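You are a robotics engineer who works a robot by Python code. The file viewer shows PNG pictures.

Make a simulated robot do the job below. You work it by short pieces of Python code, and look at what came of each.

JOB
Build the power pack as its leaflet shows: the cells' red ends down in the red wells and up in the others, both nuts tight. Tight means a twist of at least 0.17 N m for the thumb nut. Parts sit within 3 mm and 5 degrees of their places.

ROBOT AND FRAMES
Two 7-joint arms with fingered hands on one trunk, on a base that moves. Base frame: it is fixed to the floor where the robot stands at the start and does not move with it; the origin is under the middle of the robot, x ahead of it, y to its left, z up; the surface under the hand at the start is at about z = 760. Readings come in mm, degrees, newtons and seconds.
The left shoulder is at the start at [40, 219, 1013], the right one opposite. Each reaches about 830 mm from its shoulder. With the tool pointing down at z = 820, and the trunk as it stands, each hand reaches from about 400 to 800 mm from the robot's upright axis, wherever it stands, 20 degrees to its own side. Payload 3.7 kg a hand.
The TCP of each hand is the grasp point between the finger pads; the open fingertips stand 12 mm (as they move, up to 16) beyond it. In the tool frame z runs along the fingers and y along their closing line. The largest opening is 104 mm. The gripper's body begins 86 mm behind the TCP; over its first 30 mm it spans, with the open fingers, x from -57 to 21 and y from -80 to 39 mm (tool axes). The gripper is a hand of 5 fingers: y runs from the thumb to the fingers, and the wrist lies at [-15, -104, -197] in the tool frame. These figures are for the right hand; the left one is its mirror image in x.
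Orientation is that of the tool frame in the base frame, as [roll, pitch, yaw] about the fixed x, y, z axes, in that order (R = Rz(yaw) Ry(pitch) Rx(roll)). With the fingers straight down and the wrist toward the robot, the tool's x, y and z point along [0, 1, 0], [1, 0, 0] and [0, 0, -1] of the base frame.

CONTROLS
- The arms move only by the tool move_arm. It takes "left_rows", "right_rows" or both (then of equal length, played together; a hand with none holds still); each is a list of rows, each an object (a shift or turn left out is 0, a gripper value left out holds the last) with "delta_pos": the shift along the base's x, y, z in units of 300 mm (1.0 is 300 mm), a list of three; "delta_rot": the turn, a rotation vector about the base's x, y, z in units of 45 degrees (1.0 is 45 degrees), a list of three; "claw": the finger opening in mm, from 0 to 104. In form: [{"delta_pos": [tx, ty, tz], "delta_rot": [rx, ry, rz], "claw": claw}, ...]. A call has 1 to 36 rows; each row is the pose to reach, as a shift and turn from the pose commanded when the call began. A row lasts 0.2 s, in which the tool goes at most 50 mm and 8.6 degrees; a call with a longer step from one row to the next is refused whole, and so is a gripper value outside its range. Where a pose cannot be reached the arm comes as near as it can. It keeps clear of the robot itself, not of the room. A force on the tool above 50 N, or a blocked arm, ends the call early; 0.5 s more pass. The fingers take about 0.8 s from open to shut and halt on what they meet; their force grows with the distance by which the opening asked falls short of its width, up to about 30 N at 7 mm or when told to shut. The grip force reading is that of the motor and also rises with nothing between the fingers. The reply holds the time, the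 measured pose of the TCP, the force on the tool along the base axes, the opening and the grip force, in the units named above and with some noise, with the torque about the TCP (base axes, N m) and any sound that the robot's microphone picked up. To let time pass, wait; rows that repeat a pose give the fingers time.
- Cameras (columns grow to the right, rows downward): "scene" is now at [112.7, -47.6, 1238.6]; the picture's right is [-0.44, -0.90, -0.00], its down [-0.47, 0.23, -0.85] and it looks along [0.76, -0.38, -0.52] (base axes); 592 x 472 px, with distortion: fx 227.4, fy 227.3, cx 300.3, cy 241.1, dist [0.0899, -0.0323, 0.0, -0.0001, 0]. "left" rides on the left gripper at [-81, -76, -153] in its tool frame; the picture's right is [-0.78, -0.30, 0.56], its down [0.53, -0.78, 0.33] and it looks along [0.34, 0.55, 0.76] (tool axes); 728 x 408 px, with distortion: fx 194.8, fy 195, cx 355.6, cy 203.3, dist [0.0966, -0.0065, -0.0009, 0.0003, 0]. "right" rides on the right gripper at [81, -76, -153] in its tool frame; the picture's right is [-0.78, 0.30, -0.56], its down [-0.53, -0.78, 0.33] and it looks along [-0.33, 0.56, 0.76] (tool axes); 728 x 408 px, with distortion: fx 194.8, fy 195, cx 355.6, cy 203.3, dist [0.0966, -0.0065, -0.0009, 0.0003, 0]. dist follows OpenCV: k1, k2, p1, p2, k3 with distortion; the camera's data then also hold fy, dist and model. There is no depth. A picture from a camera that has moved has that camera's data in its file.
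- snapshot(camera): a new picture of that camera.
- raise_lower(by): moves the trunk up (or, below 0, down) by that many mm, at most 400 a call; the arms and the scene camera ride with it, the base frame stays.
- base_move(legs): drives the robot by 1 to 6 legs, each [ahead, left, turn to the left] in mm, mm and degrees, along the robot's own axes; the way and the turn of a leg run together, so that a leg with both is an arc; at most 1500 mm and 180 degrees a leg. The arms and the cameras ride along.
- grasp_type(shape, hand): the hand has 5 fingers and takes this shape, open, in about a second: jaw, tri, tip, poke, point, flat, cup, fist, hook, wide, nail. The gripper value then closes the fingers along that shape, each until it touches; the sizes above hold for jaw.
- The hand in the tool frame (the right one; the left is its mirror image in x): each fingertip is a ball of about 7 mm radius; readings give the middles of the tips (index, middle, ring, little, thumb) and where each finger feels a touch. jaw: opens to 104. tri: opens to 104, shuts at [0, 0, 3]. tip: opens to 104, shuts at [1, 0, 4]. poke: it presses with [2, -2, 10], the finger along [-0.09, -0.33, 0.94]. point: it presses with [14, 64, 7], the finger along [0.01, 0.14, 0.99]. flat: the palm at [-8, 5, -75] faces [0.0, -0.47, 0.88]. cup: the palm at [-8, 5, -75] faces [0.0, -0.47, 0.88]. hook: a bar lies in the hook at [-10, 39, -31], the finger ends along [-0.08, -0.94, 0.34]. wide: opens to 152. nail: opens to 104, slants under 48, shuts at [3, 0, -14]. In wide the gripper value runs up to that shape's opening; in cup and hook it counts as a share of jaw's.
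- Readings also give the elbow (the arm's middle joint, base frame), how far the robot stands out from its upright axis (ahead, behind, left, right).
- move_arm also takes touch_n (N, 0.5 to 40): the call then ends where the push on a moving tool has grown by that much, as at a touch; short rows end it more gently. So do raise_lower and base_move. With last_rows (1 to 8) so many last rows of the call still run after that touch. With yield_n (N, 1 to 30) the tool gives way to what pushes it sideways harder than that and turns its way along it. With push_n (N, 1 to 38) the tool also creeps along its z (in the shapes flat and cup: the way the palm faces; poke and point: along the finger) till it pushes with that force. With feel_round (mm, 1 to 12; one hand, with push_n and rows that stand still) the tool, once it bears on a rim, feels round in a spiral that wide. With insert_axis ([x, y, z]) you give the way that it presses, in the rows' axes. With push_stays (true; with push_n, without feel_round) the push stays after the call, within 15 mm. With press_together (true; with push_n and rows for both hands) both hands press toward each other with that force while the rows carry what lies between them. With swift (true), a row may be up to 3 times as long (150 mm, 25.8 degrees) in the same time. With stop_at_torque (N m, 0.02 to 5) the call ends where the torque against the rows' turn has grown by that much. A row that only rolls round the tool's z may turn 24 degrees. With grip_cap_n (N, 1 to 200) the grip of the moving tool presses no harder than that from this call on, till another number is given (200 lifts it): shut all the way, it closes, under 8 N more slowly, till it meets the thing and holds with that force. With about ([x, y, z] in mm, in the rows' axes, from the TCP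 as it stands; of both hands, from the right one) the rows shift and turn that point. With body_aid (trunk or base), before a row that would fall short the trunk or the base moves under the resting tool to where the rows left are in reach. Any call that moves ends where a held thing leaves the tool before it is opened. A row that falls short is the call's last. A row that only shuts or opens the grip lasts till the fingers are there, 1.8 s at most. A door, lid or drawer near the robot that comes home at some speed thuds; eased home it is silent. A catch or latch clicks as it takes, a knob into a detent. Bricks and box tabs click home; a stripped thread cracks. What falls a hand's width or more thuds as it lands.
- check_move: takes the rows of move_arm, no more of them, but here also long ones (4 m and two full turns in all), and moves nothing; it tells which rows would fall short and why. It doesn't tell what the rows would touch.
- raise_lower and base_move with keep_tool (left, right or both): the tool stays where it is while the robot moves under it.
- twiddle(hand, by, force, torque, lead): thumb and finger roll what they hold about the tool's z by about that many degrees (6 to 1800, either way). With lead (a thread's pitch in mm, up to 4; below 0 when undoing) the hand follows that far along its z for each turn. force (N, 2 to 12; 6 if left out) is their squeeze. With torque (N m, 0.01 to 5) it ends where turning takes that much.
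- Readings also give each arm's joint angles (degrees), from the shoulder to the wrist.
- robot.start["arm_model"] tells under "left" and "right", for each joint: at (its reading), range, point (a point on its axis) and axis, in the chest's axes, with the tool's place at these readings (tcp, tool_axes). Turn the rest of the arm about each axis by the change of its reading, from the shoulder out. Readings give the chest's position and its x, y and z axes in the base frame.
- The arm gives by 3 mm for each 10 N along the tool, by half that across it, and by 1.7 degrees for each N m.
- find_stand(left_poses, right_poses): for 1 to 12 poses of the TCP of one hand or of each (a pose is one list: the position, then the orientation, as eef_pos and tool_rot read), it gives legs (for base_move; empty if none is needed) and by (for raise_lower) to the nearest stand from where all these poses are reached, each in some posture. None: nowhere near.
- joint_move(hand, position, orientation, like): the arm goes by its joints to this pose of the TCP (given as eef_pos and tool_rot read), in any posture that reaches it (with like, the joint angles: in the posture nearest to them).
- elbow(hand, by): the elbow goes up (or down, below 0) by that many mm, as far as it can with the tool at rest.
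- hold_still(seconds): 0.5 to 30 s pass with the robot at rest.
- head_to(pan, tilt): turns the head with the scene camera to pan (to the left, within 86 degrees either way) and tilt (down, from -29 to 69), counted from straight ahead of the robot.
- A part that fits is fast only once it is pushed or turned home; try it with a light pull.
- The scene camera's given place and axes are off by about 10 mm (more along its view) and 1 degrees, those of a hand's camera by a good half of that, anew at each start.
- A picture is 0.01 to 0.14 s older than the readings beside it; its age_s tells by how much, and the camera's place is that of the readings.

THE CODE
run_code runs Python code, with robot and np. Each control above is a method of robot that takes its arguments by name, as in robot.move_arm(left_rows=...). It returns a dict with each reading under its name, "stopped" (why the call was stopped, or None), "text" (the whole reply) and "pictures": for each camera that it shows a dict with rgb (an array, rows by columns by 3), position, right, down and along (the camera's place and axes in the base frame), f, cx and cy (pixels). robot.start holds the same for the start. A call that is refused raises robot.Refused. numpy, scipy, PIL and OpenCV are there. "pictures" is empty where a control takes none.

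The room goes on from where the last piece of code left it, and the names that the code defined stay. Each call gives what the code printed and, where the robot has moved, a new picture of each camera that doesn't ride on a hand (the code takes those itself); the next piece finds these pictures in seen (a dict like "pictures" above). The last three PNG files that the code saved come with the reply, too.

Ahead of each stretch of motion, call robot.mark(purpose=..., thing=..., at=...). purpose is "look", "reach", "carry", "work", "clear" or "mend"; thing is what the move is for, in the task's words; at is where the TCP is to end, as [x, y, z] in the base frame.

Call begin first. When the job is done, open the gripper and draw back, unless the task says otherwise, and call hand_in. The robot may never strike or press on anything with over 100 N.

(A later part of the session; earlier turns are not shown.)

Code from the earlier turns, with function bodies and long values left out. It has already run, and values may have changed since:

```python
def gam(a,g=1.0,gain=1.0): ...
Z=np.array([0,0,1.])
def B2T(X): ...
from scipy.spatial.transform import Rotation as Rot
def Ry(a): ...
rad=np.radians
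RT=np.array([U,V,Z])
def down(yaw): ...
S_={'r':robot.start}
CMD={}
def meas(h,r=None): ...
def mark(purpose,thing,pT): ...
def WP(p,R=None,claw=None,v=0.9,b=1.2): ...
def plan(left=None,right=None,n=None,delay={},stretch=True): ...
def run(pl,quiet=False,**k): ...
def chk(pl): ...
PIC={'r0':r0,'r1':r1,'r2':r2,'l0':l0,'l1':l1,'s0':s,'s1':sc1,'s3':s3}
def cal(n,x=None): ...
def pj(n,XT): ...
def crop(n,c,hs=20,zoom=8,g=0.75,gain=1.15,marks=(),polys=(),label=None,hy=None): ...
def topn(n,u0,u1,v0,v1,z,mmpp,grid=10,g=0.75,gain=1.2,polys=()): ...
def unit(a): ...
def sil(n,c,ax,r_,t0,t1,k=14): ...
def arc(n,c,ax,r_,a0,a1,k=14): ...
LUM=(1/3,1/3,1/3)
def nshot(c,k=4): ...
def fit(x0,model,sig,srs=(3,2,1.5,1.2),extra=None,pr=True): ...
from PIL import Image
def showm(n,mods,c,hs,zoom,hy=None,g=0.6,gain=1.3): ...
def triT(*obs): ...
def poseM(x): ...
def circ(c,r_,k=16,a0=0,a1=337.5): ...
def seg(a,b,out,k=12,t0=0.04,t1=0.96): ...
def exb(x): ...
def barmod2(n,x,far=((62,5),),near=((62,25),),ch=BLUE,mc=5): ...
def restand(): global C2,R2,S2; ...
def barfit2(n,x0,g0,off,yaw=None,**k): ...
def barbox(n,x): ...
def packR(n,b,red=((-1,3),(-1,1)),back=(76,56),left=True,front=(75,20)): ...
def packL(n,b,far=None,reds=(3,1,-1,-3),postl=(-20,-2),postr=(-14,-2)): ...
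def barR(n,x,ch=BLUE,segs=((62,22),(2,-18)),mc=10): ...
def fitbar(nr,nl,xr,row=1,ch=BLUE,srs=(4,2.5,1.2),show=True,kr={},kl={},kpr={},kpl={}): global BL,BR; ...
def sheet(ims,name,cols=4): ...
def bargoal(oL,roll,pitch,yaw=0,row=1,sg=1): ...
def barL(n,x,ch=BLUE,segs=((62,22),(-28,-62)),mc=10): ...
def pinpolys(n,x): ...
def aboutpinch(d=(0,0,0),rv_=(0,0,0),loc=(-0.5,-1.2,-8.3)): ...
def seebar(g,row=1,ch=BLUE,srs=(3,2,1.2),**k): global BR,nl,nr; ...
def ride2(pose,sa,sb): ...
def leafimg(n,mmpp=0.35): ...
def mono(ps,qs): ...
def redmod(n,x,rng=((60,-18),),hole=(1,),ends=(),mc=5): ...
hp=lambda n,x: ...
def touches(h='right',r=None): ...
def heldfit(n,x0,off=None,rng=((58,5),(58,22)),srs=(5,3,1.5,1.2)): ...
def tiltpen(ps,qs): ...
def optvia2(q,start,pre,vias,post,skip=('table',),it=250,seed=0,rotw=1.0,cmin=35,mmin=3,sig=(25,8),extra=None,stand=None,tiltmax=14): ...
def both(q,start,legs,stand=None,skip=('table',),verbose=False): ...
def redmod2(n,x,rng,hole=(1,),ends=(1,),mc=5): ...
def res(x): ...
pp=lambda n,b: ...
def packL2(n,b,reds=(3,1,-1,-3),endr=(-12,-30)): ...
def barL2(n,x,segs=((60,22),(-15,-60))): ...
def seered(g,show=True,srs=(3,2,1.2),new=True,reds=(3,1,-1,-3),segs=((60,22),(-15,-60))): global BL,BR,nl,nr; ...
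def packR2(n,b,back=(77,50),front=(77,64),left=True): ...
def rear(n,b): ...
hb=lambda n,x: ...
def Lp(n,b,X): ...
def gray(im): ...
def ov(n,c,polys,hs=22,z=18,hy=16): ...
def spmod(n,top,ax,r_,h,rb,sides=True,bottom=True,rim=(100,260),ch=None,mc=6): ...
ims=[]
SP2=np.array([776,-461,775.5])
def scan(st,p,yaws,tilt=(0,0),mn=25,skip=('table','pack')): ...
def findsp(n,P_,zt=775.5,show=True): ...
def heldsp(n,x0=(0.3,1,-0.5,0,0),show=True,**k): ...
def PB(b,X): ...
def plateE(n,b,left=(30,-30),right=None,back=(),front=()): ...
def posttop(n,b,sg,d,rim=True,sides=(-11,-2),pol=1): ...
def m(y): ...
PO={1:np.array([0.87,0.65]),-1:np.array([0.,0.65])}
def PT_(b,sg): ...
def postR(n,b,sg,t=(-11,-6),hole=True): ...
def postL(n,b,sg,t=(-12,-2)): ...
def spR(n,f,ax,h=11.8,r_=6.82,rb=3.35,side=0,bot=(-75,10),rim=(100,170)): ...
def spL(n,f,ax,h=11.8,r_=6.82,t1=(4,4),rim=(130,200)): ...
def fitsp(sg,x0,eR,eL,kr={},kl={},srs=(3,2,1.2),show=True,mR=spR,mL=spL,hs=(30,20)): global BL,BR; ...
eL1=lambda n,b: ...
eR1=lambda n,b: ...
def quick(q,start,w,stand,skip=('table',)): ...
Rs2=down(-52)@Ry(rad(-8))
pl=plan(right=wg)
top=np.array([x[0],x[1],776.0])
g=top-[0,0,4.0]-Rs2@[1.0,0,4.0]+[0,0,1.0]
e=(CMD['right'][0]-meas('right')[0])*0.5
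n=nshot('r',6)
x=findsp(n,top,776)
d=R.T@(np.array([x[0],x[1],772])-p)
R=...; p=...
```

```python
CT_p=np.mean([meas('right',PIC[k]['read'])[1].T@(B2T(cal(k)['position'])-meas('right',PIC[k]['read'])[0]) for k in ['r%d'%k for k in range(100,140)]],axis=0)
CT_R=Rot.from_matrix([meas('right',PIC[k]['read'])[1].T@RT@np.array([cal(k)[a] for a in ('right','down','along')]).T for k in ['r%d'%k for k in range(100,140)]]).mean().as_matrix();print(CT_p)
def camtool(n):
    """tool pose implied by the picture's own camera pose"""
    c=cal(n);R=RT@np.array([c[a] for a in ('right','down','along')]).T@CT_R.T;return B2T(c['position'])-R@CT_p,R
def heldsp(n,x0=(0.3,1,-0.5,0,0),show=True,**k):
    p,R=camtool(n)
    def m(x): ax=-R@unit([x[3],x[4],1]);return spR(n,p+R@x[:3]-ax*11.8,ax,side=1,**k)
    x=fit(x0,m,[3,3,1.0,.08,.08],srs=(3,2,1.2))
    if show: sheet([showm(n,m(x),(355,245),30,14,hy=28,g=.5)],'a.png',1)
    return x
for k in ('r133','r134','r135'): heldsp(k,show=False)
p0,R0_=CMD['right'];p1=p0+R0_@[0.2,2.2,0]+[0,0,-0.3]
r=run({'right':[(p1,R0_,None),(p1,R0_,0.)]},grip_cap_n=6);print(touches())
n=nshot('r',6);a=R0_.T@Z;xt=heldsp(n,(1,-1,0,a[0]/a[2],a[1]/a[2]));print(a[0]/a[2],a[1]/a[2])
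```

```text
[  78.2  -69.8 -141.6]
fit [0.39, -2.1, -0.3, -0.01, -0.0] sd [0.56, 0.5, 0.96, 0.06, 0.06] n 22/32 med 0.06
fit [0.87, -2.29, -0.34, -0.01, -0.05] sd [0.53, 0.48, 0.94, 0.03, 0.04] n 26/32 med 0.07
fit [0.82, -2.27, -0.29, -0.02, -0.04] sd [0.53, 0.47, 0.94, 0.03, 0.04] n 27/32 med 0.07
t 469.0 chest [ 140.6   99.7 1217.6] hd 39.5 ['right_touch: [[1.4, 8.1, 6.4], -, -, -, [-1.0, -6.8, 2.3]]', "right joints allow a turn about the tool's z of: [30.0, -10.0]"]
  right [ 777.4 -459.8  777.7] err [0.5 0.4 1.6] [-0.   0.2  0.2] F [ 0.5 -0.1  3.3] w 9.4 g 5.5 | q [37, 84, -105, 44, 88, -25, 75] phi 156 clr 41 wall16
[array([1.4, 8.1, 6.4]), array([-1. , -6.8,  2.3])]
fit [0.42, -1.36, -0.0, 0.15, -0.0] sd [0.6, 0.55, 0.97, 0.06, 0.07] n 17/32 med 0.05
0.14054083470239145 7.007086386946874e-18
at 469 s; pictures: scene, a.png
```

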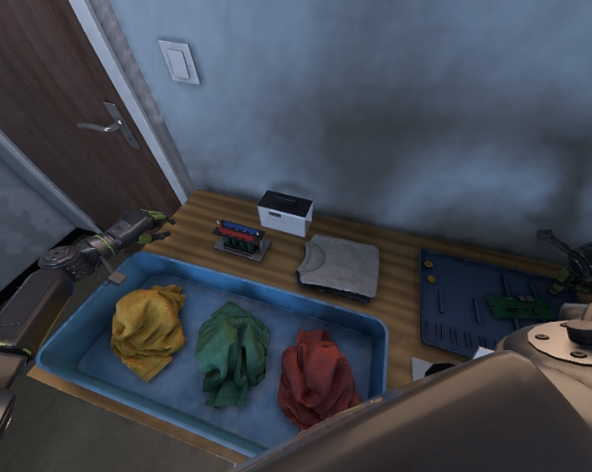

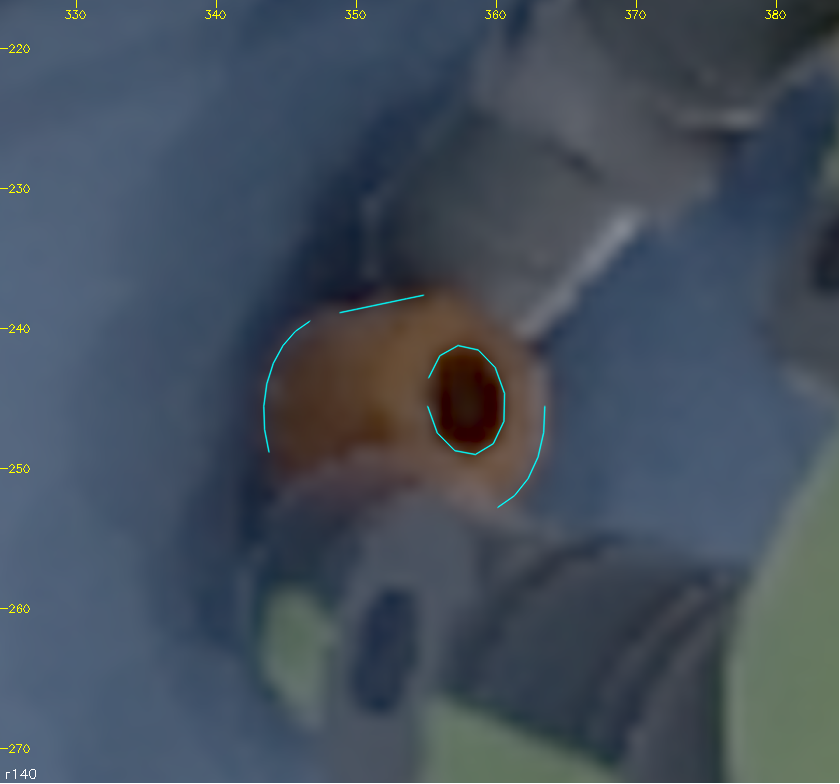

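```python
q0=np.array(S_['r']['right_joint angles']);p0,R0_=CMD['right'];RR=down(30)@Ry(rad(-8))
PRp=PT_([636.5,482,-0.2,0],-1);pt=PRp+[0,0,12+7]-RR@xt[:3];print(pt)
pre=[WP(p0+[0,0,30],v=.45,b=.3)];post=[WP(pt+[0,-10,22],RR,v=.7,b=.4),WP(pt,RR,v=.35)]
wg=optvia2(q0,CMD['right'],pre,[((690,20,870),down(-20))],post,it=80,mmin=8,cmin=40)
both(q0,CMD['right'],[('go',wg)]);pl=plan(right=wg);chk(pl)
mark('carry','orange spacer',pt-[0,0,28])
r=run(pl);print(touches())
nr=nshot('r',6);nl=nshot('l',6);xt=heldsp(nr,xt,show=False)
sheet([crop(nr,pj(nr,PRp)[0],60,8,hy=55,g=0.55),crop(nl,pj(nl,PRp)[0],40,12,hy=37,g=0.55)],'a.png',2)
```

```text
[637.6 413.  879.8]
cost 27.6 [25, 'clr 42 m 24 err 0.0 dq 14 phi 82', 'clr 42 m 24 err 0.0 dq 14 phi 82'] [[703, 24, 850, 0, 0, 2]]
go       sim right 25 rows: clr 42 wall16 @0 lim 24@17 err 0.0 dq 14 end [71, 18, -88, 80, 35, -80, 75] phi 82
go       sim right 25 rows: clr 42 wall16 @0 lim 18@17 err 0.0 dq 14 end [71, 18, -88, 80, 35, -80, 75] phi 82
25 rows; every row is in reach
t 474.8 chest [ 140.4  104.  1216.7] hd 39.5 ['right_touch: [[0.8, 6.4, 4.4], -, -, -, [-0.4, -5.5, 3.4]]', "right joints allow a turn about the tool's z of: [70.0, -110.0]"]
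  right [636.2 414.3 879.3] err [-1.4  1.3 -0.5] [ 0.1 -0.2  0. ] F [ 0.3 -0.1 -0.5] w 8.3 g 6.0 | q [72, 18, -89, 80, 35, -80, 76] phi 83 clr 69 pack15
[array([0.8, 6.4, 4.4]), array([-0.4, -5.5,  3.4])]
fit [0.85, -1.14, 0.33, 0.13, -0.05] sd [0.52, 0.48, 0.93, 0.04, 0.05] n 29/32 med 0.08
at 475 s; pictures: scene, a.png
```

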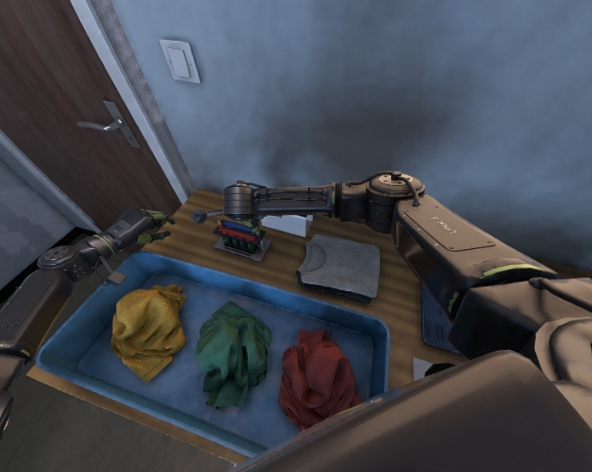

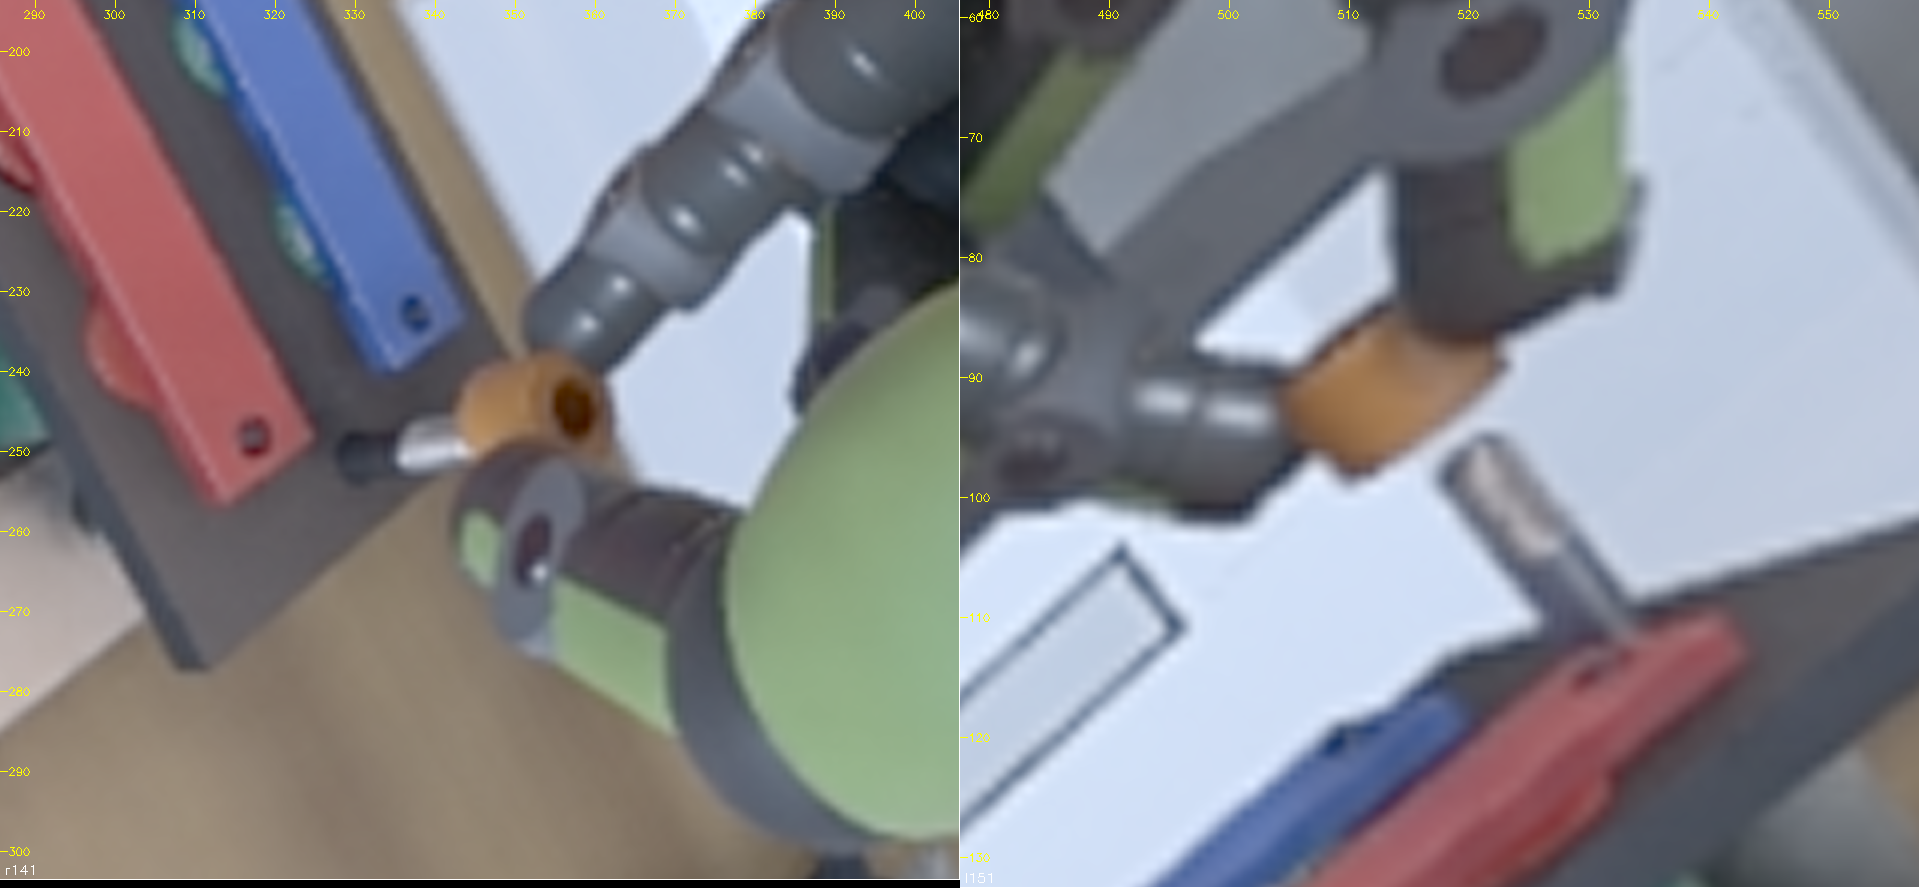

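```python
views=['r112','r130','r137']
def mv(n,b): return plateE(n,b,left=(30,-30) if n=='r137' else None,right=(30,12),back=((60,-75),),front=((-40,-77),))+plateE(n,b,left=None,right=(-10,-30))
def m(y):
    o=[]
    for i,n in enumerate(views): b=y[3+4*i:7+4*i];o+=mv(n,b)+posttop(n,b,-1,y[:3],sides=(-9,-3),rim=(n=='r112'))+[(n,*arc(n,PB(b,[0,-70,0]),Z,3.4,-80,80,8),LUM,-1,5)]
    return o
y0=np.r_[0,0.6,-1.4,np.concatenate([fit([637,482.5,-.3,0],lambda b:mv(n,b),[3,3,.5,2],srs=(4,2.5,1.2),pr=False) for n in views])]
y=fit(y0,m,[1.,1.,.5]+[3,3,.5,2]*len(views),srs=(2.5,1.5,1.2));M=m(y)
sheet([showm(n,M,pj(n,PRp-[0,0,12])[0],24,12,g=.6,gain=1.0) for n in views],'b.png',3)
PO[-1]=y[:2]
eR2=lambda n,b:plateE(n,b,left=None,right=(-6,-30),front=((-72,-78),),back=((-20,-62),))+postR(n,b,-1,t=(-12,-7))
def eL2(n,b): return packL2(n,b,reds=(),endr=(-18,-30))+[(n,X,Xo,LUM,-1,15) for X,Xo in sil(n,PT_(b,-1),Z,2.9,-19,-2,20)]+[(n,*arc(n,PT_(b,-1),Z,2.3,120,240,8),LUM,-1,15)]
BL=np.array([637.9,480.9,-0.4,-1.5])
xs=fitsp(-1,[0,0,7,0,0],eR2,eL2,kr=dict(side=1),kl=dict(rim=None),srs=(4,3,2,1.2))
```

```text
fit [-0.71, 0.17, -1.07, 636.72, 483.9, -0.46, 0.82, 636.32, 481.67, -0.38, 1.37, 637.5, 483.44, -0.51, 0.18] sd [0.2, 0.22, 0.46, 0.18, 0.35, 0.15, 0.89, 0.3, 0.51, 0.17, 0.9, 0.18, 0.08, 0.14, 0.21] n 236/241 med 0.08
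foot-post [0.09, 0.42, 6.26, 0.03, 0.03] BR [636.6 484.   -0.3  -0.3] BL [638.3 481.4  -0.7  -2.1]
at 475 s; pictures: b.png, a.png
```

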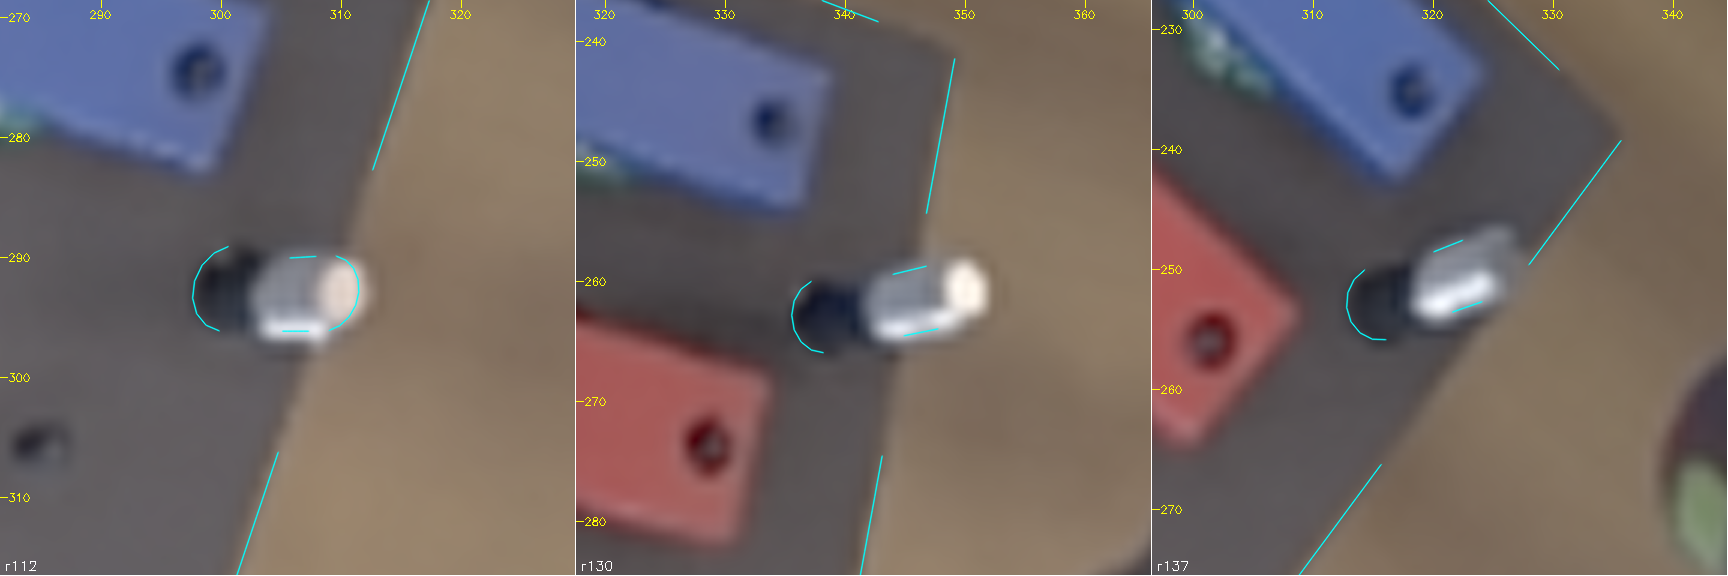

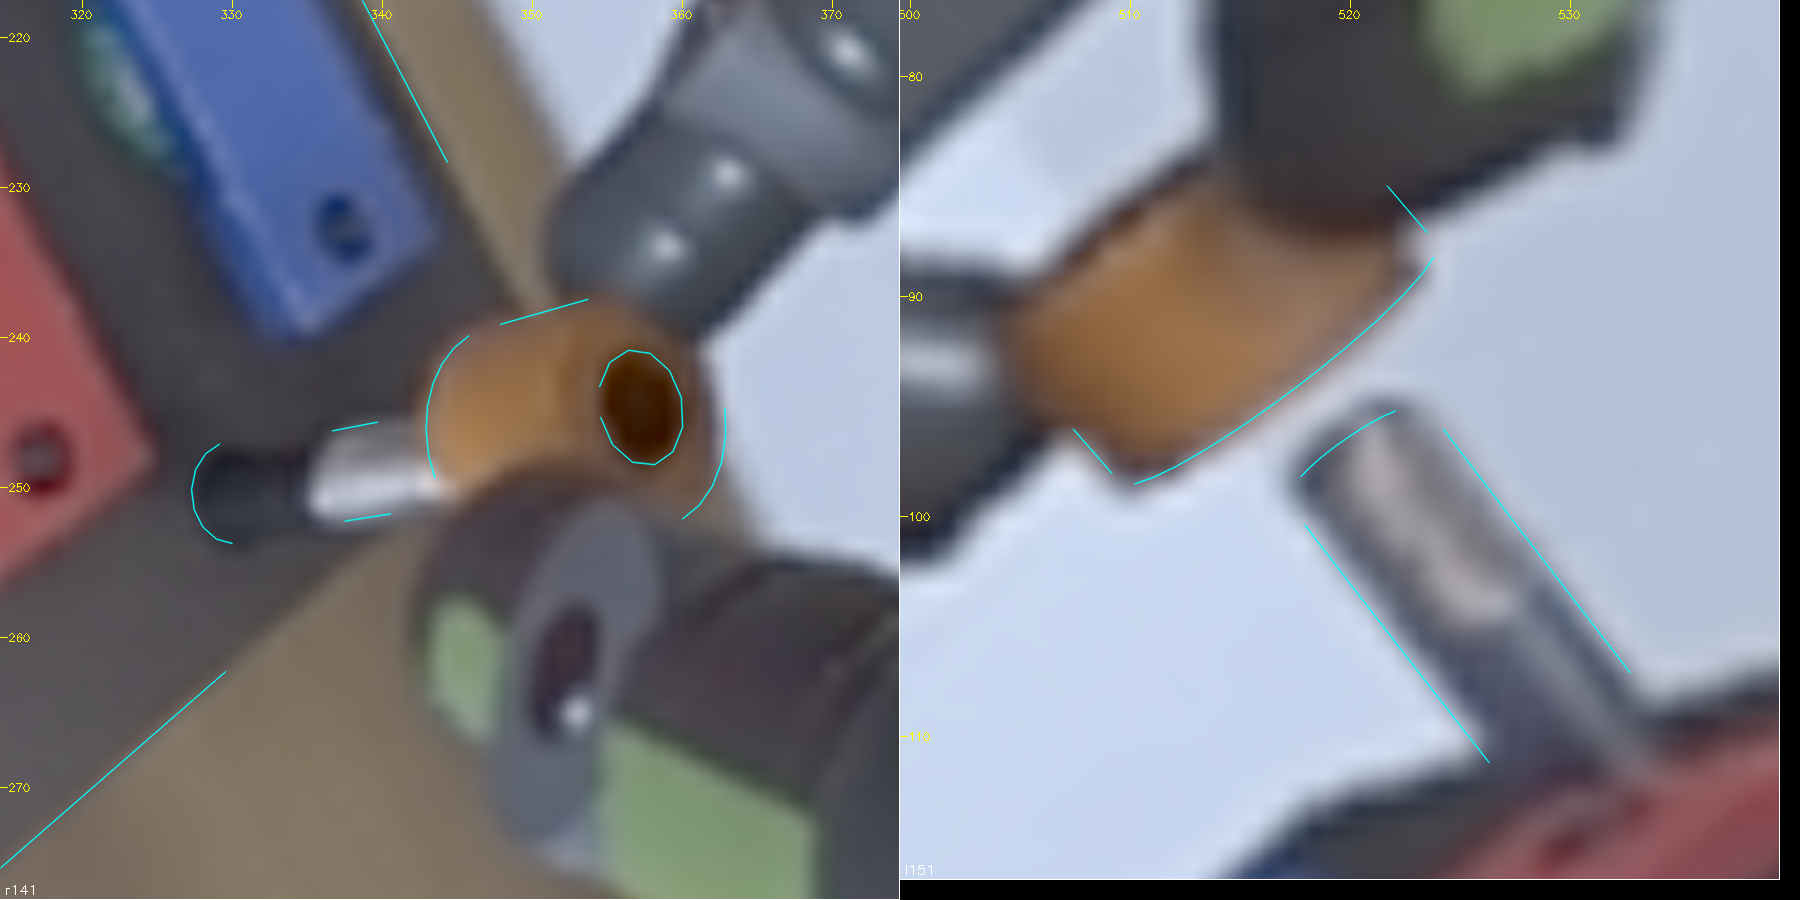

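```python
p0,R0_=CMD['right'];o=np.array([-xs[0],-xs[1],0]);z0=meas('right')[0][2]
r=run({'right':[(p0+o+[0,0,z],R0_,None) for z in (-3,-6,-9,-14,-20,-25.5)]},touch_n=2.5);print('depth',z0-meas('right')[0][2]-xs[2],touches())
nr=nshot('r',6);nl=nshot('l',6)
sheet([crop(nr,pj(nr,PRp)[0],40,11,hy=37,g=0.55),crop(nl,pj(nl,PRp-[0,0,10])[0],30,15,hy=27,g=0.55)],'a.png',2)
```

```text
t 477.3 chest [ 139.5  104.1 1215.5] hd 39.5 ['right_touch: [[1.4, 6.9, 6.3], -, -, -, [-0.3, -6.9, 2.9]]', "right joints allow a turn about the tool's z of: [70.0, -110.0]"]
  right [636.  413.2 854.2] err [-1.6  0.6 -0.1] [ 0.1 -0.2  0. ] F [-0.8  0.1  2. ] w 8.0 g 6.3 | q [71, 17, -92, 78, 34, -77, 78] phi 84 clr 43 pack15
depth 18.84377384302233 [array([1.4, 6.9, 6.3]), array([-0.3, -6.9,  2.9])]
at 477 s; pictures: scene, a.png
```

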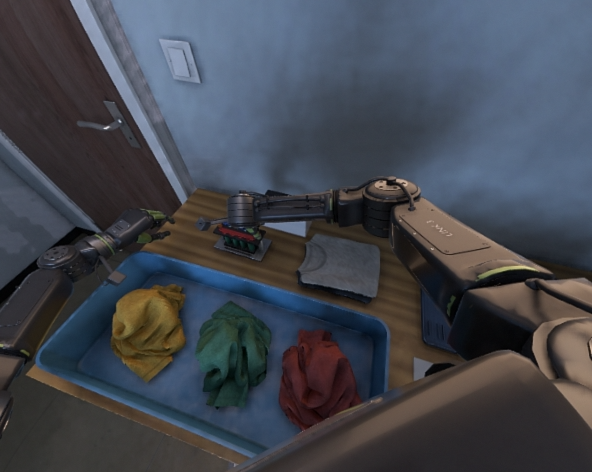

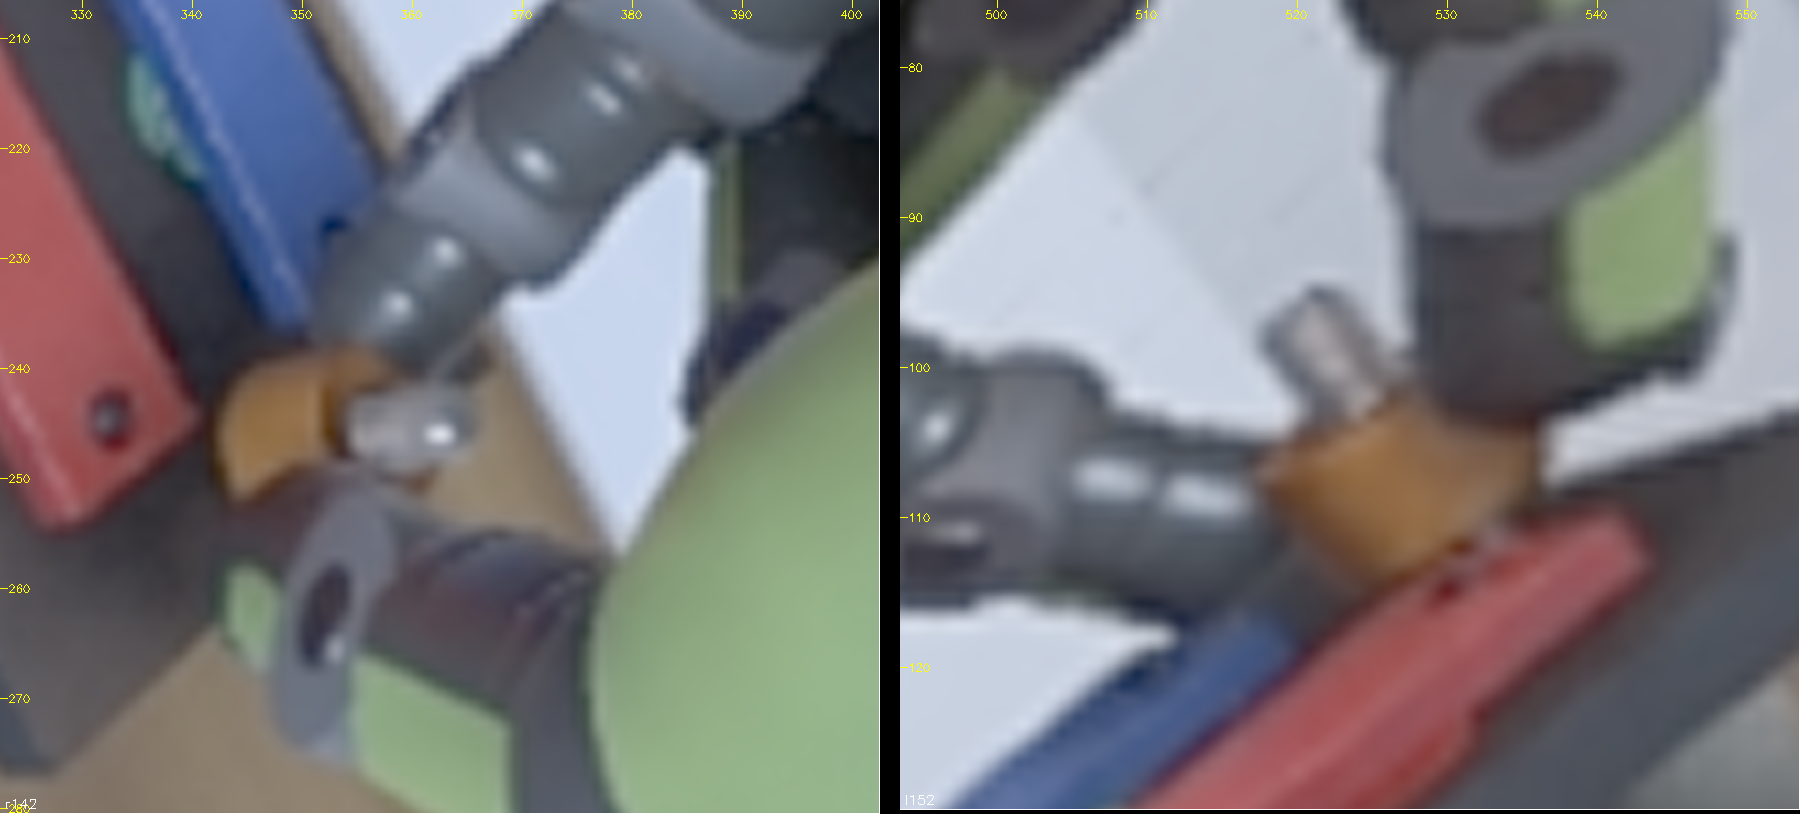

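```python
c3=np.array([685,-352,775.]);L=[]
for n in PIC:
    if n[0]!='r': continue
    try:
        cam=B2T(cal(n)['position']);P_=pj(n,c3)[0];al=RT@np.array(cal(n)['along'])
        if 20<P_[0]<708 and 20<P_[1]<390 and (c3-cam)@al>0 and np.linalg.norm(c3-cam)<420: L.append((n,int(np.linalg.norm(c3-cam)),cam.round().tolist(),P_.round().tolist()))
    except Exception as e: pass
for l in L: print(l)
```

```text
('r3', 322, [622.0, -96.0, 962.0], [295.0, 67.0])
('r4', 300, [619.0, -97.0, 920.0], [305.0, 32.0])
('r5', 320, [618.0, -96.0, 956.0], [293.0, 61.0])
('r6', 313, [616.0, -76.0, 908.0], [309.0, 61.0])
('r7', 313, [616.0, -76.0, 908.0], [309.0, 62.0])
('r8', 334, [615.0, -78.0, 952.0], [294.0, 90.0])
('r9', 334, [614.0, -77.0, 952.0], [295.0, 89.0])
('r14', 302, [613.0, -114.0, 946.0], [274.0, 90.0])
('r15', 281, [613.0, -115.0, 909.0], [285.0, 62.0])
('r23', 229, [614.0, -218.0, 947.0], [216.0, 133.0])
('r26', 211, [614.0, -250.0, 946.0], [188.0, 151.0])
('r29', 194, [617.0, -294.0, 948.0], [139.0, 170.0])
('r30', 163, [619.0, -292.0, 912.0], [137.0, 138.0])
('r33', 246, [616.0, -190.0, 948.0], [244.0, 105.0])
('r34', 247, [616.0, -189.0, 949.0], [245.0, 106.0])
('r35', 224, [618.0, -188.0, 913.0], [255.0, 77.0])
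('r36', 305, [620.0, -172.0, 1013.0], [241.0, 148.0])
('r37', 305, [620.0, -172.0, 1013.0], [241.0, 148.0])
('r38', 250, [612.0, -193.0, 954.0], [214.0, 76.0])
('r39', 229, [615.0, -197.0, 929.0], [219.0, 56.0])
('r40', 234, [603.0, -193.0, 927.0], [202.0, 37.0])
('r41', 221, [613.0, -198.0, 916.0], [209.0, 50.0])
('r42', 221, [613.0, -198.0, 916.0], [209.0, 50.0])
('r43', 232, [610.0, -188.0, 921.0], [242.0, 76.0])
('r46', 271, [613.0, -155.0, 948.0], [263.0, 91.0])
('r49', 355, [610.0, -52.0, 951.0], [302.0, 61.0])
('r50', 338, [610.0, -54.0, 916.0], [312.0, 36.0])
('r53', 216, [655.0, -334.0, 988.0], [167.0, 275.0])
('r54', 183, [655.0, -344.0, 956.0], [159.0, 269.0])
('r64', 218, [654.0, -382.0, 989.0], [110.0, 335.0])
('r65', 186, [654.0, -385.0, 956.0], [82.0, 350.0])
('r66', 187, [651.0, -382.0, 957.0], [83.0, 340.0])
('r74', 200, [699.0, -270.0, 957.0], [300.0, 360.0])
('r75', 177, [697.0, -266.0, 930.0], [321.0, 369.0])
('r76', 178, [687.0, -265.0, 930.0], [326.0, 353.0])
('r77', 176, [686.0, -267.0, 930.0], [324.0, 354.0])
('r78', 170, [687.0, -266.0, 923.0], [329.0, 357.0])
('r83', 366, [755.0, -142.0, 1067.0], [330.0, 189.0])
('r88', 268, [640.0, -130.0, 920.0], [462.0, 349.0])
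('r92', 186, [716.0, -224.0, 907.0], [397.0, 365.0])
('r93', 218, [717.0, -205.0, 934.0], [368.0, 346.0])
('r94', 218, [719.0, -196.0, 925.0], [378.0, 352.0])
('r95', 208, [720.0, -196.0, 910.0], [392.0, 359.0])
('r96', 211, [721.0, -197.0, 915.0], [387.0, 359.0])
('r97', 213, [717.0, -194.0, 916.0], [391.0, 338.0])
('r98', 211, [718.0, -196.0, 913.0], [392.0, 341.0])
('r99', 209, [717.0, -196.0, 911.0], [393.0, 340.0])
('r100', 229, [720.0, -192.0, 935.0], [377.0, 336.0])
('r101', 212, [726.0, -191.0, 908.0], [403.0, 337.0])
('r102', 216, [731.0, -194.0, 916.0], [395.0, 342.0])
('r103', 257, [732.0, -167.0, 948.0], [387.0, 332.0])
('r104', 289, [733.0, -126.0, 949.0], [411.0, 329.0])
('r113', 389, [804.0, -88.0, 1035.0], [293.0, 170.0])
('r114', 235, [695.0, -536.0, 922.0], [419.0, 383.0])
('r117', 237, [693.0, -534.0, 928.0], [411.0, 378.0])
('r131', 189, [704.0, -259.0, 939.0], [259.0, 172.0])
('r132', 172, [708.0, -258.0, 918.0], [270.0, 159.0])
('r133', 170, [707.0, -261.0, 917.0], [268.0, 161.0])
at 477 s; pictures: none, as the robot has not moved
```

```python
ims=[topn(n,625,745,-445,-260,776,0.2,grid=20,g=0.55,gain=1.3) for n in ('r131','r53','r74','r29')]
sheet(ims,'a.png',2)
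sheet([crop('r131',pj('r131',c3)[0],120,4,hy=90,g=.55,gain=1.3),crop('r30',pj('r30',c3)[0],120,4,hy=90,g=.55,gain=1.3),crop('r92',pj('r92',c3)[0]-[0,40],120,4,hy=90,g=.55,gain=1.3),crop('r50',pj('r50',c3)[0]+[0,8],60,8,hy=45,g=.55,gain=1.3)],'b.png',2)
```

```text
Traceback (most recent call last):
  File "code382", line 1, in <module>
    ims=[topn(n,625,745,-445,-260,776,0.2,grid=20,g=0.55,gain=1.3) for n in ('r131','r53','r74','r29')]
         ~~~~^^^^^^^^^^^^^^^^^^^^^^^^^^^^^^^^^^^^^^^^^^^^^^^^^^^^^
  File "code32", line 3, in topn
    im=top(cal(n),u0,u1,v0,v1,z,mmpp,g,gain,grid)
TypeError: 'numpy.ndarray' object is not callable
at 477 s; pictures: none, as the robot has not moved
```

```python
import linecache,ast
def restore(name):
    best_=None
    for k,v in linecache.cache.items():
        if k.startswith('code') and len(v)>2:
            src=''.join(v[2])
            if 'def %s('%name in src:
                for nd in ast.parse(src).body:
                    if isinstance(nd,ast.FunctionDef) and nd.name==name and (best_ is None or int(k[4:])>=best_[0]): best_=(int(k[4:]),ast.get_source_segment(src,nd))
    exec(best_[1],globals());return best_[0]
print(restore('top'))
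ims=[topn(n,625,745,-445,-260,776,0.2,grid=20,g=0.55,gain=1.3) for n in ('r131','r53','r74','r29')]
sheet(ims,'a.png',2)
sheet([crop('r131',pj('r131',c3)[0],120,4,hy=90,g=.55,gain=1.3),crop('r30',pj('r30',c3)[0],120,4,hy=90,g=.55,gain=1.3),crop('r92',pj('r92',c3)[0]-[0,40],120,4,hy=90,g=.55,gain=1.3),crop('r50',pj('r50',c3)[0]+[0,8],60,8,hy=45,g=.55,gain=1.3)],'b.png',2)
```

```text
5
at 477 s; pictures: a.png, b.png
```

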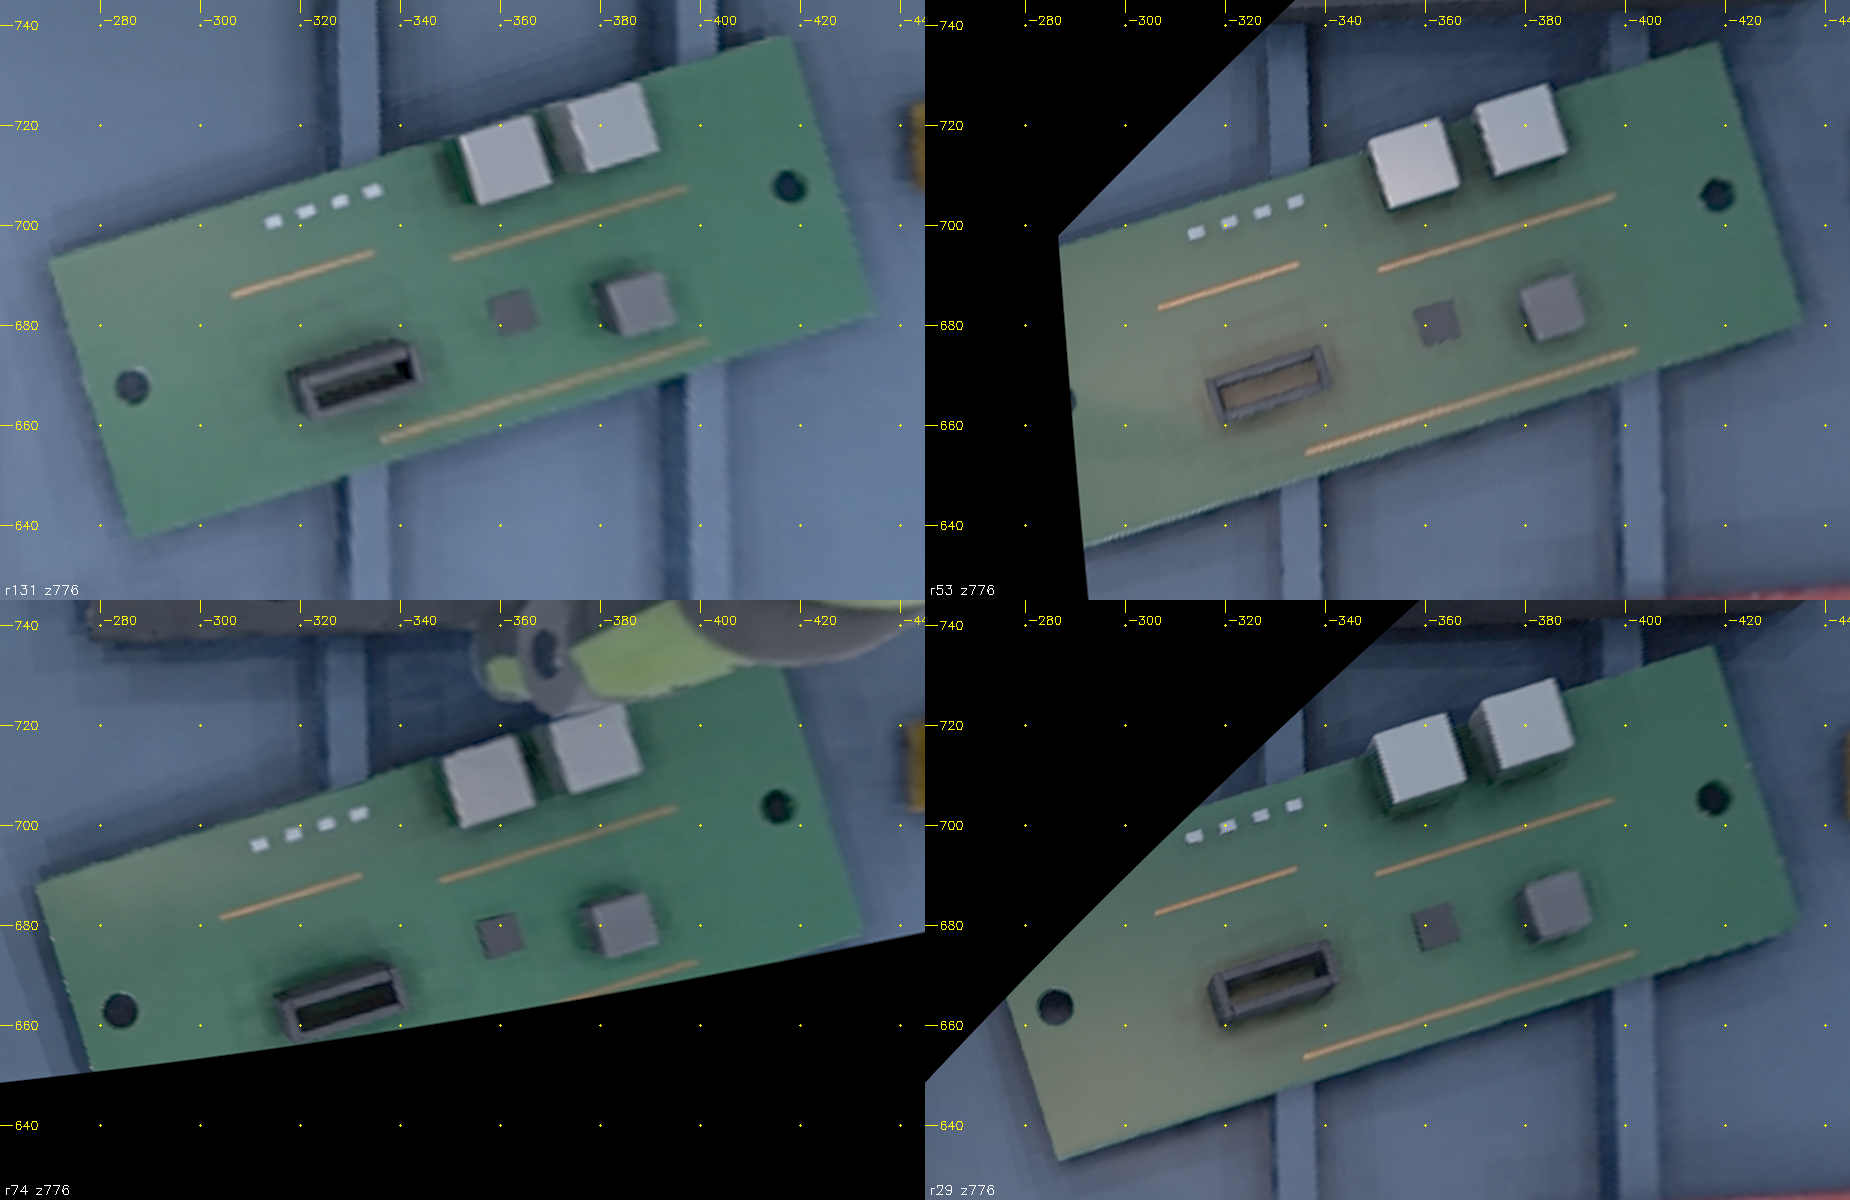

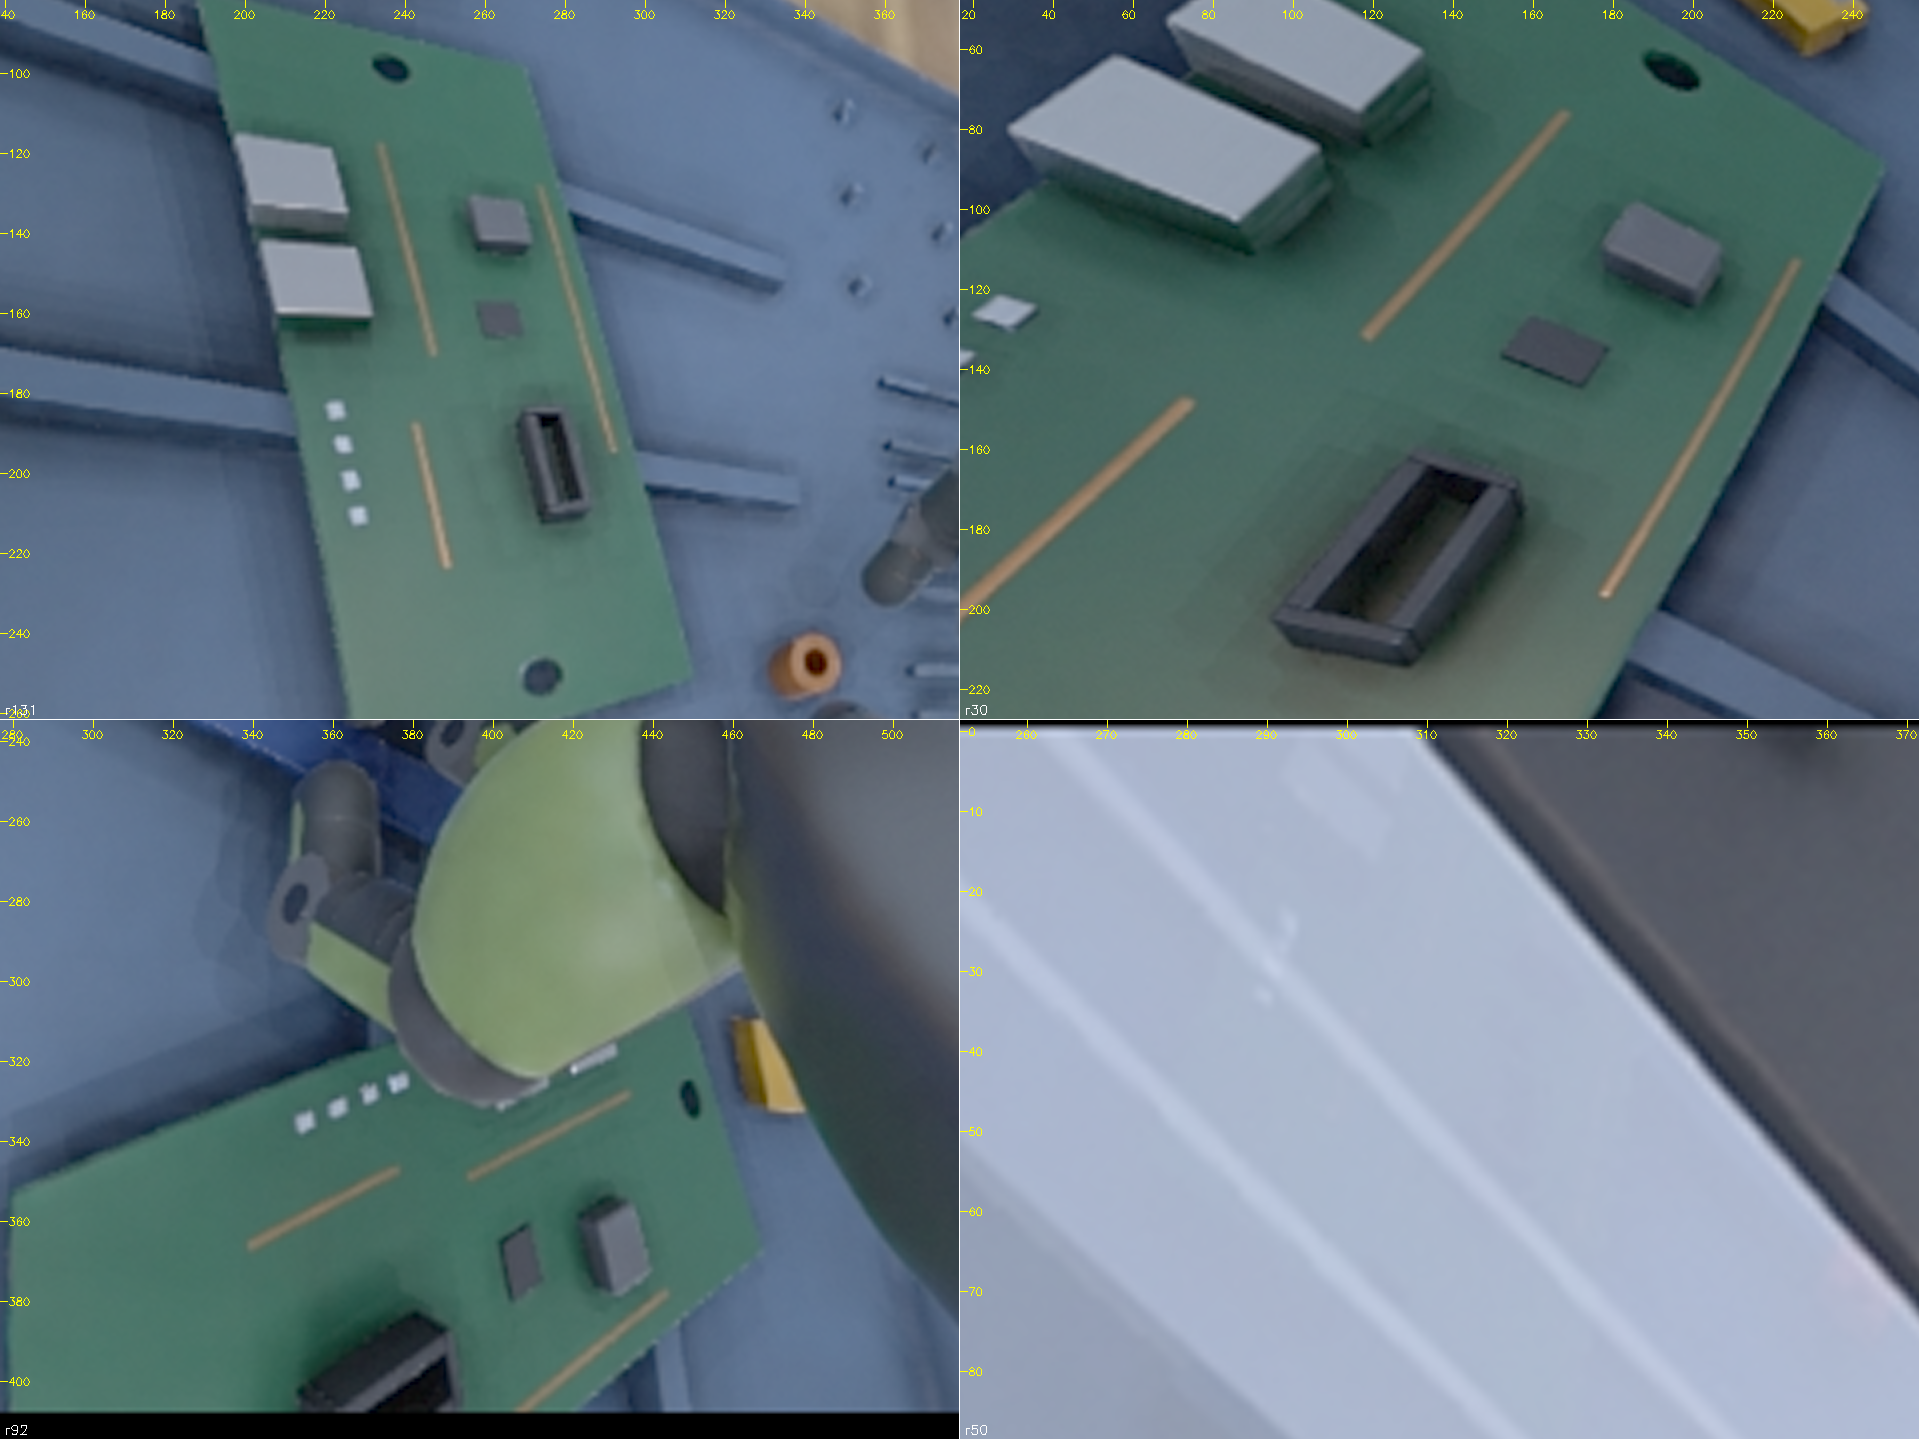

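```python
GRN=(-1,1,0);GB=(0,1,-1)
PCB=dict(hu=29.5,hv=79,hr=3.4,th=2.0)
def pcbmod(n,x,D,front=((-77,0),(50,77)),back=((-77,77),),ends=(1,-1),holes=(1,-1),ch=GB,mc=4):
    c,R=poseM(x);T=lambda X:c+X@R.T;hu,hv,th=D['hu'],D['hv'],D['th'];o=[];cam=R.T@(B2T(cal(n)['position'])-c)
    def add(s,ch_,pol,mc_): o.append((n,T(s[0]),T(s[1]),ch_,pol,mc_))
    for a,b in front: z=-th*(cam[0]<-hu);add(seg([-hu,a,z],[-hu,b,z],[-1,0,0],12),ch,1,mc)
    for a,b in back: z=-th*(cam[0]>hu);add(seg([hu,a,z],[hu,b,z],[1,0,0],16),ch,1,mc)
    for s in ends: z=-th*(cam[1]*s>hv);add(seg([hu,s*hv,z],[-hu,s*hv,z],[0,s,0],12),ch,1,mc)
    for s in holes: add(circ([0,70*s,0],D['hr'],12,0,330),LUM,-1,mc)
    return o
for n,k in (('r131',{}),('r132',{}),('r133',{}),('r113',{}),('r29',dict(ends=(1,),front=((50,77),)))):
    m=lambda y:pcbmod(n,y[:6],dict(hu=y[6],hv=y[7],hr=y[8],th=2),**k)
    y=fit([686,-353,773,196.5,0,0,29.5,79,3.4],m,[5,5,4,2,.5,.5,1,1,.5],srs=(6,4,2.5,1.2))
    if n=='r131': XP=y[:6].copy();M=m(y);PCB.update(hu=y[6],hv=y[7],hr=y[8])
sheet([showm('r131',M,(250,170),75,7,hy=110,g=.55)],'a.png',1)
for nm,obs in (('holder corner',(('r131',(279.5,184)),('r30',(156,168)))),('usb corner',(('r131',(231,160.5)),('r30',(86.5,102)))),('usb corner2',(('r131',(208.5,160.3)),('r30',(29,79.5)))),('rib',(('r131',(336,205)),('r131',(336,205))))):
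    if nm!='rib': X,e=triT(*[(n,)+px for n,px in obs]);c,R=poseM(XP);print(nm,X,e,R.T@(X-c))
```

```text
fit [687.43, -353.84, 773.19, 196.95, 0.02, -0.06, 29.85, 78.89, 3.51] sd [0.14, 0.2, 0.58, 0.09, 0.32, 0.37, 0.14, 0.18, 0.09] n 87/88 med 0.09
fit [688.51, -353.74, 774.02, 197.0, 0.08, -0.01, 29.8, 78.89, 3.58] sd [0.14, 0.19, 0.49, 0.09, 0.29, 0.33, 0.13, 0.16, 0.08] n 88/88 med 0.08
fit [687.24, -354.13, 772.55, 196.9, 0.0, 0.1, 29.82, 78.85, 3.59] sd [0.14, 0.18, 0.49, 0.09, 0.29, 0.34, 0.13, 0.16, 0.08] n 88/88 med 0.08
fit [687.33, -352.37, 774.65, 196.88, 0.14, 0.0, 29.7, 78.71, 3.18] sd [0.81, 1.6, 1.69, 0.33, 0.4, 0.46, 0.33, 0.42, 0.21] n 88/88 med 0.09
fit [685.32, -352.55, 773.96, 197.55, -0.07, -0.01, 29.71, 78.97, 3.78] sd [0.18, 0.07, 0.62, 0.13, 0.42, 0.42, 0.14, 0.32, 0.05] n 63/64 med 0.12
holder corner [ 668.7 -342.4  778.4] [np.float64(0.5), np.float64(0.7)] [ 14.6 -16.4   5.2]
usb corner [ 704.4 -354.2  777.9] [np.float64(0.5), np.float64(0.7)] [-16.1   5.3   4.7]
usb corner2 [ 716.9 -349.3  779. ] [np.float64(0.5), np.float64(0.7)] [-29.5   4.3   5.8]
at 477 s; pictures: a.png
```

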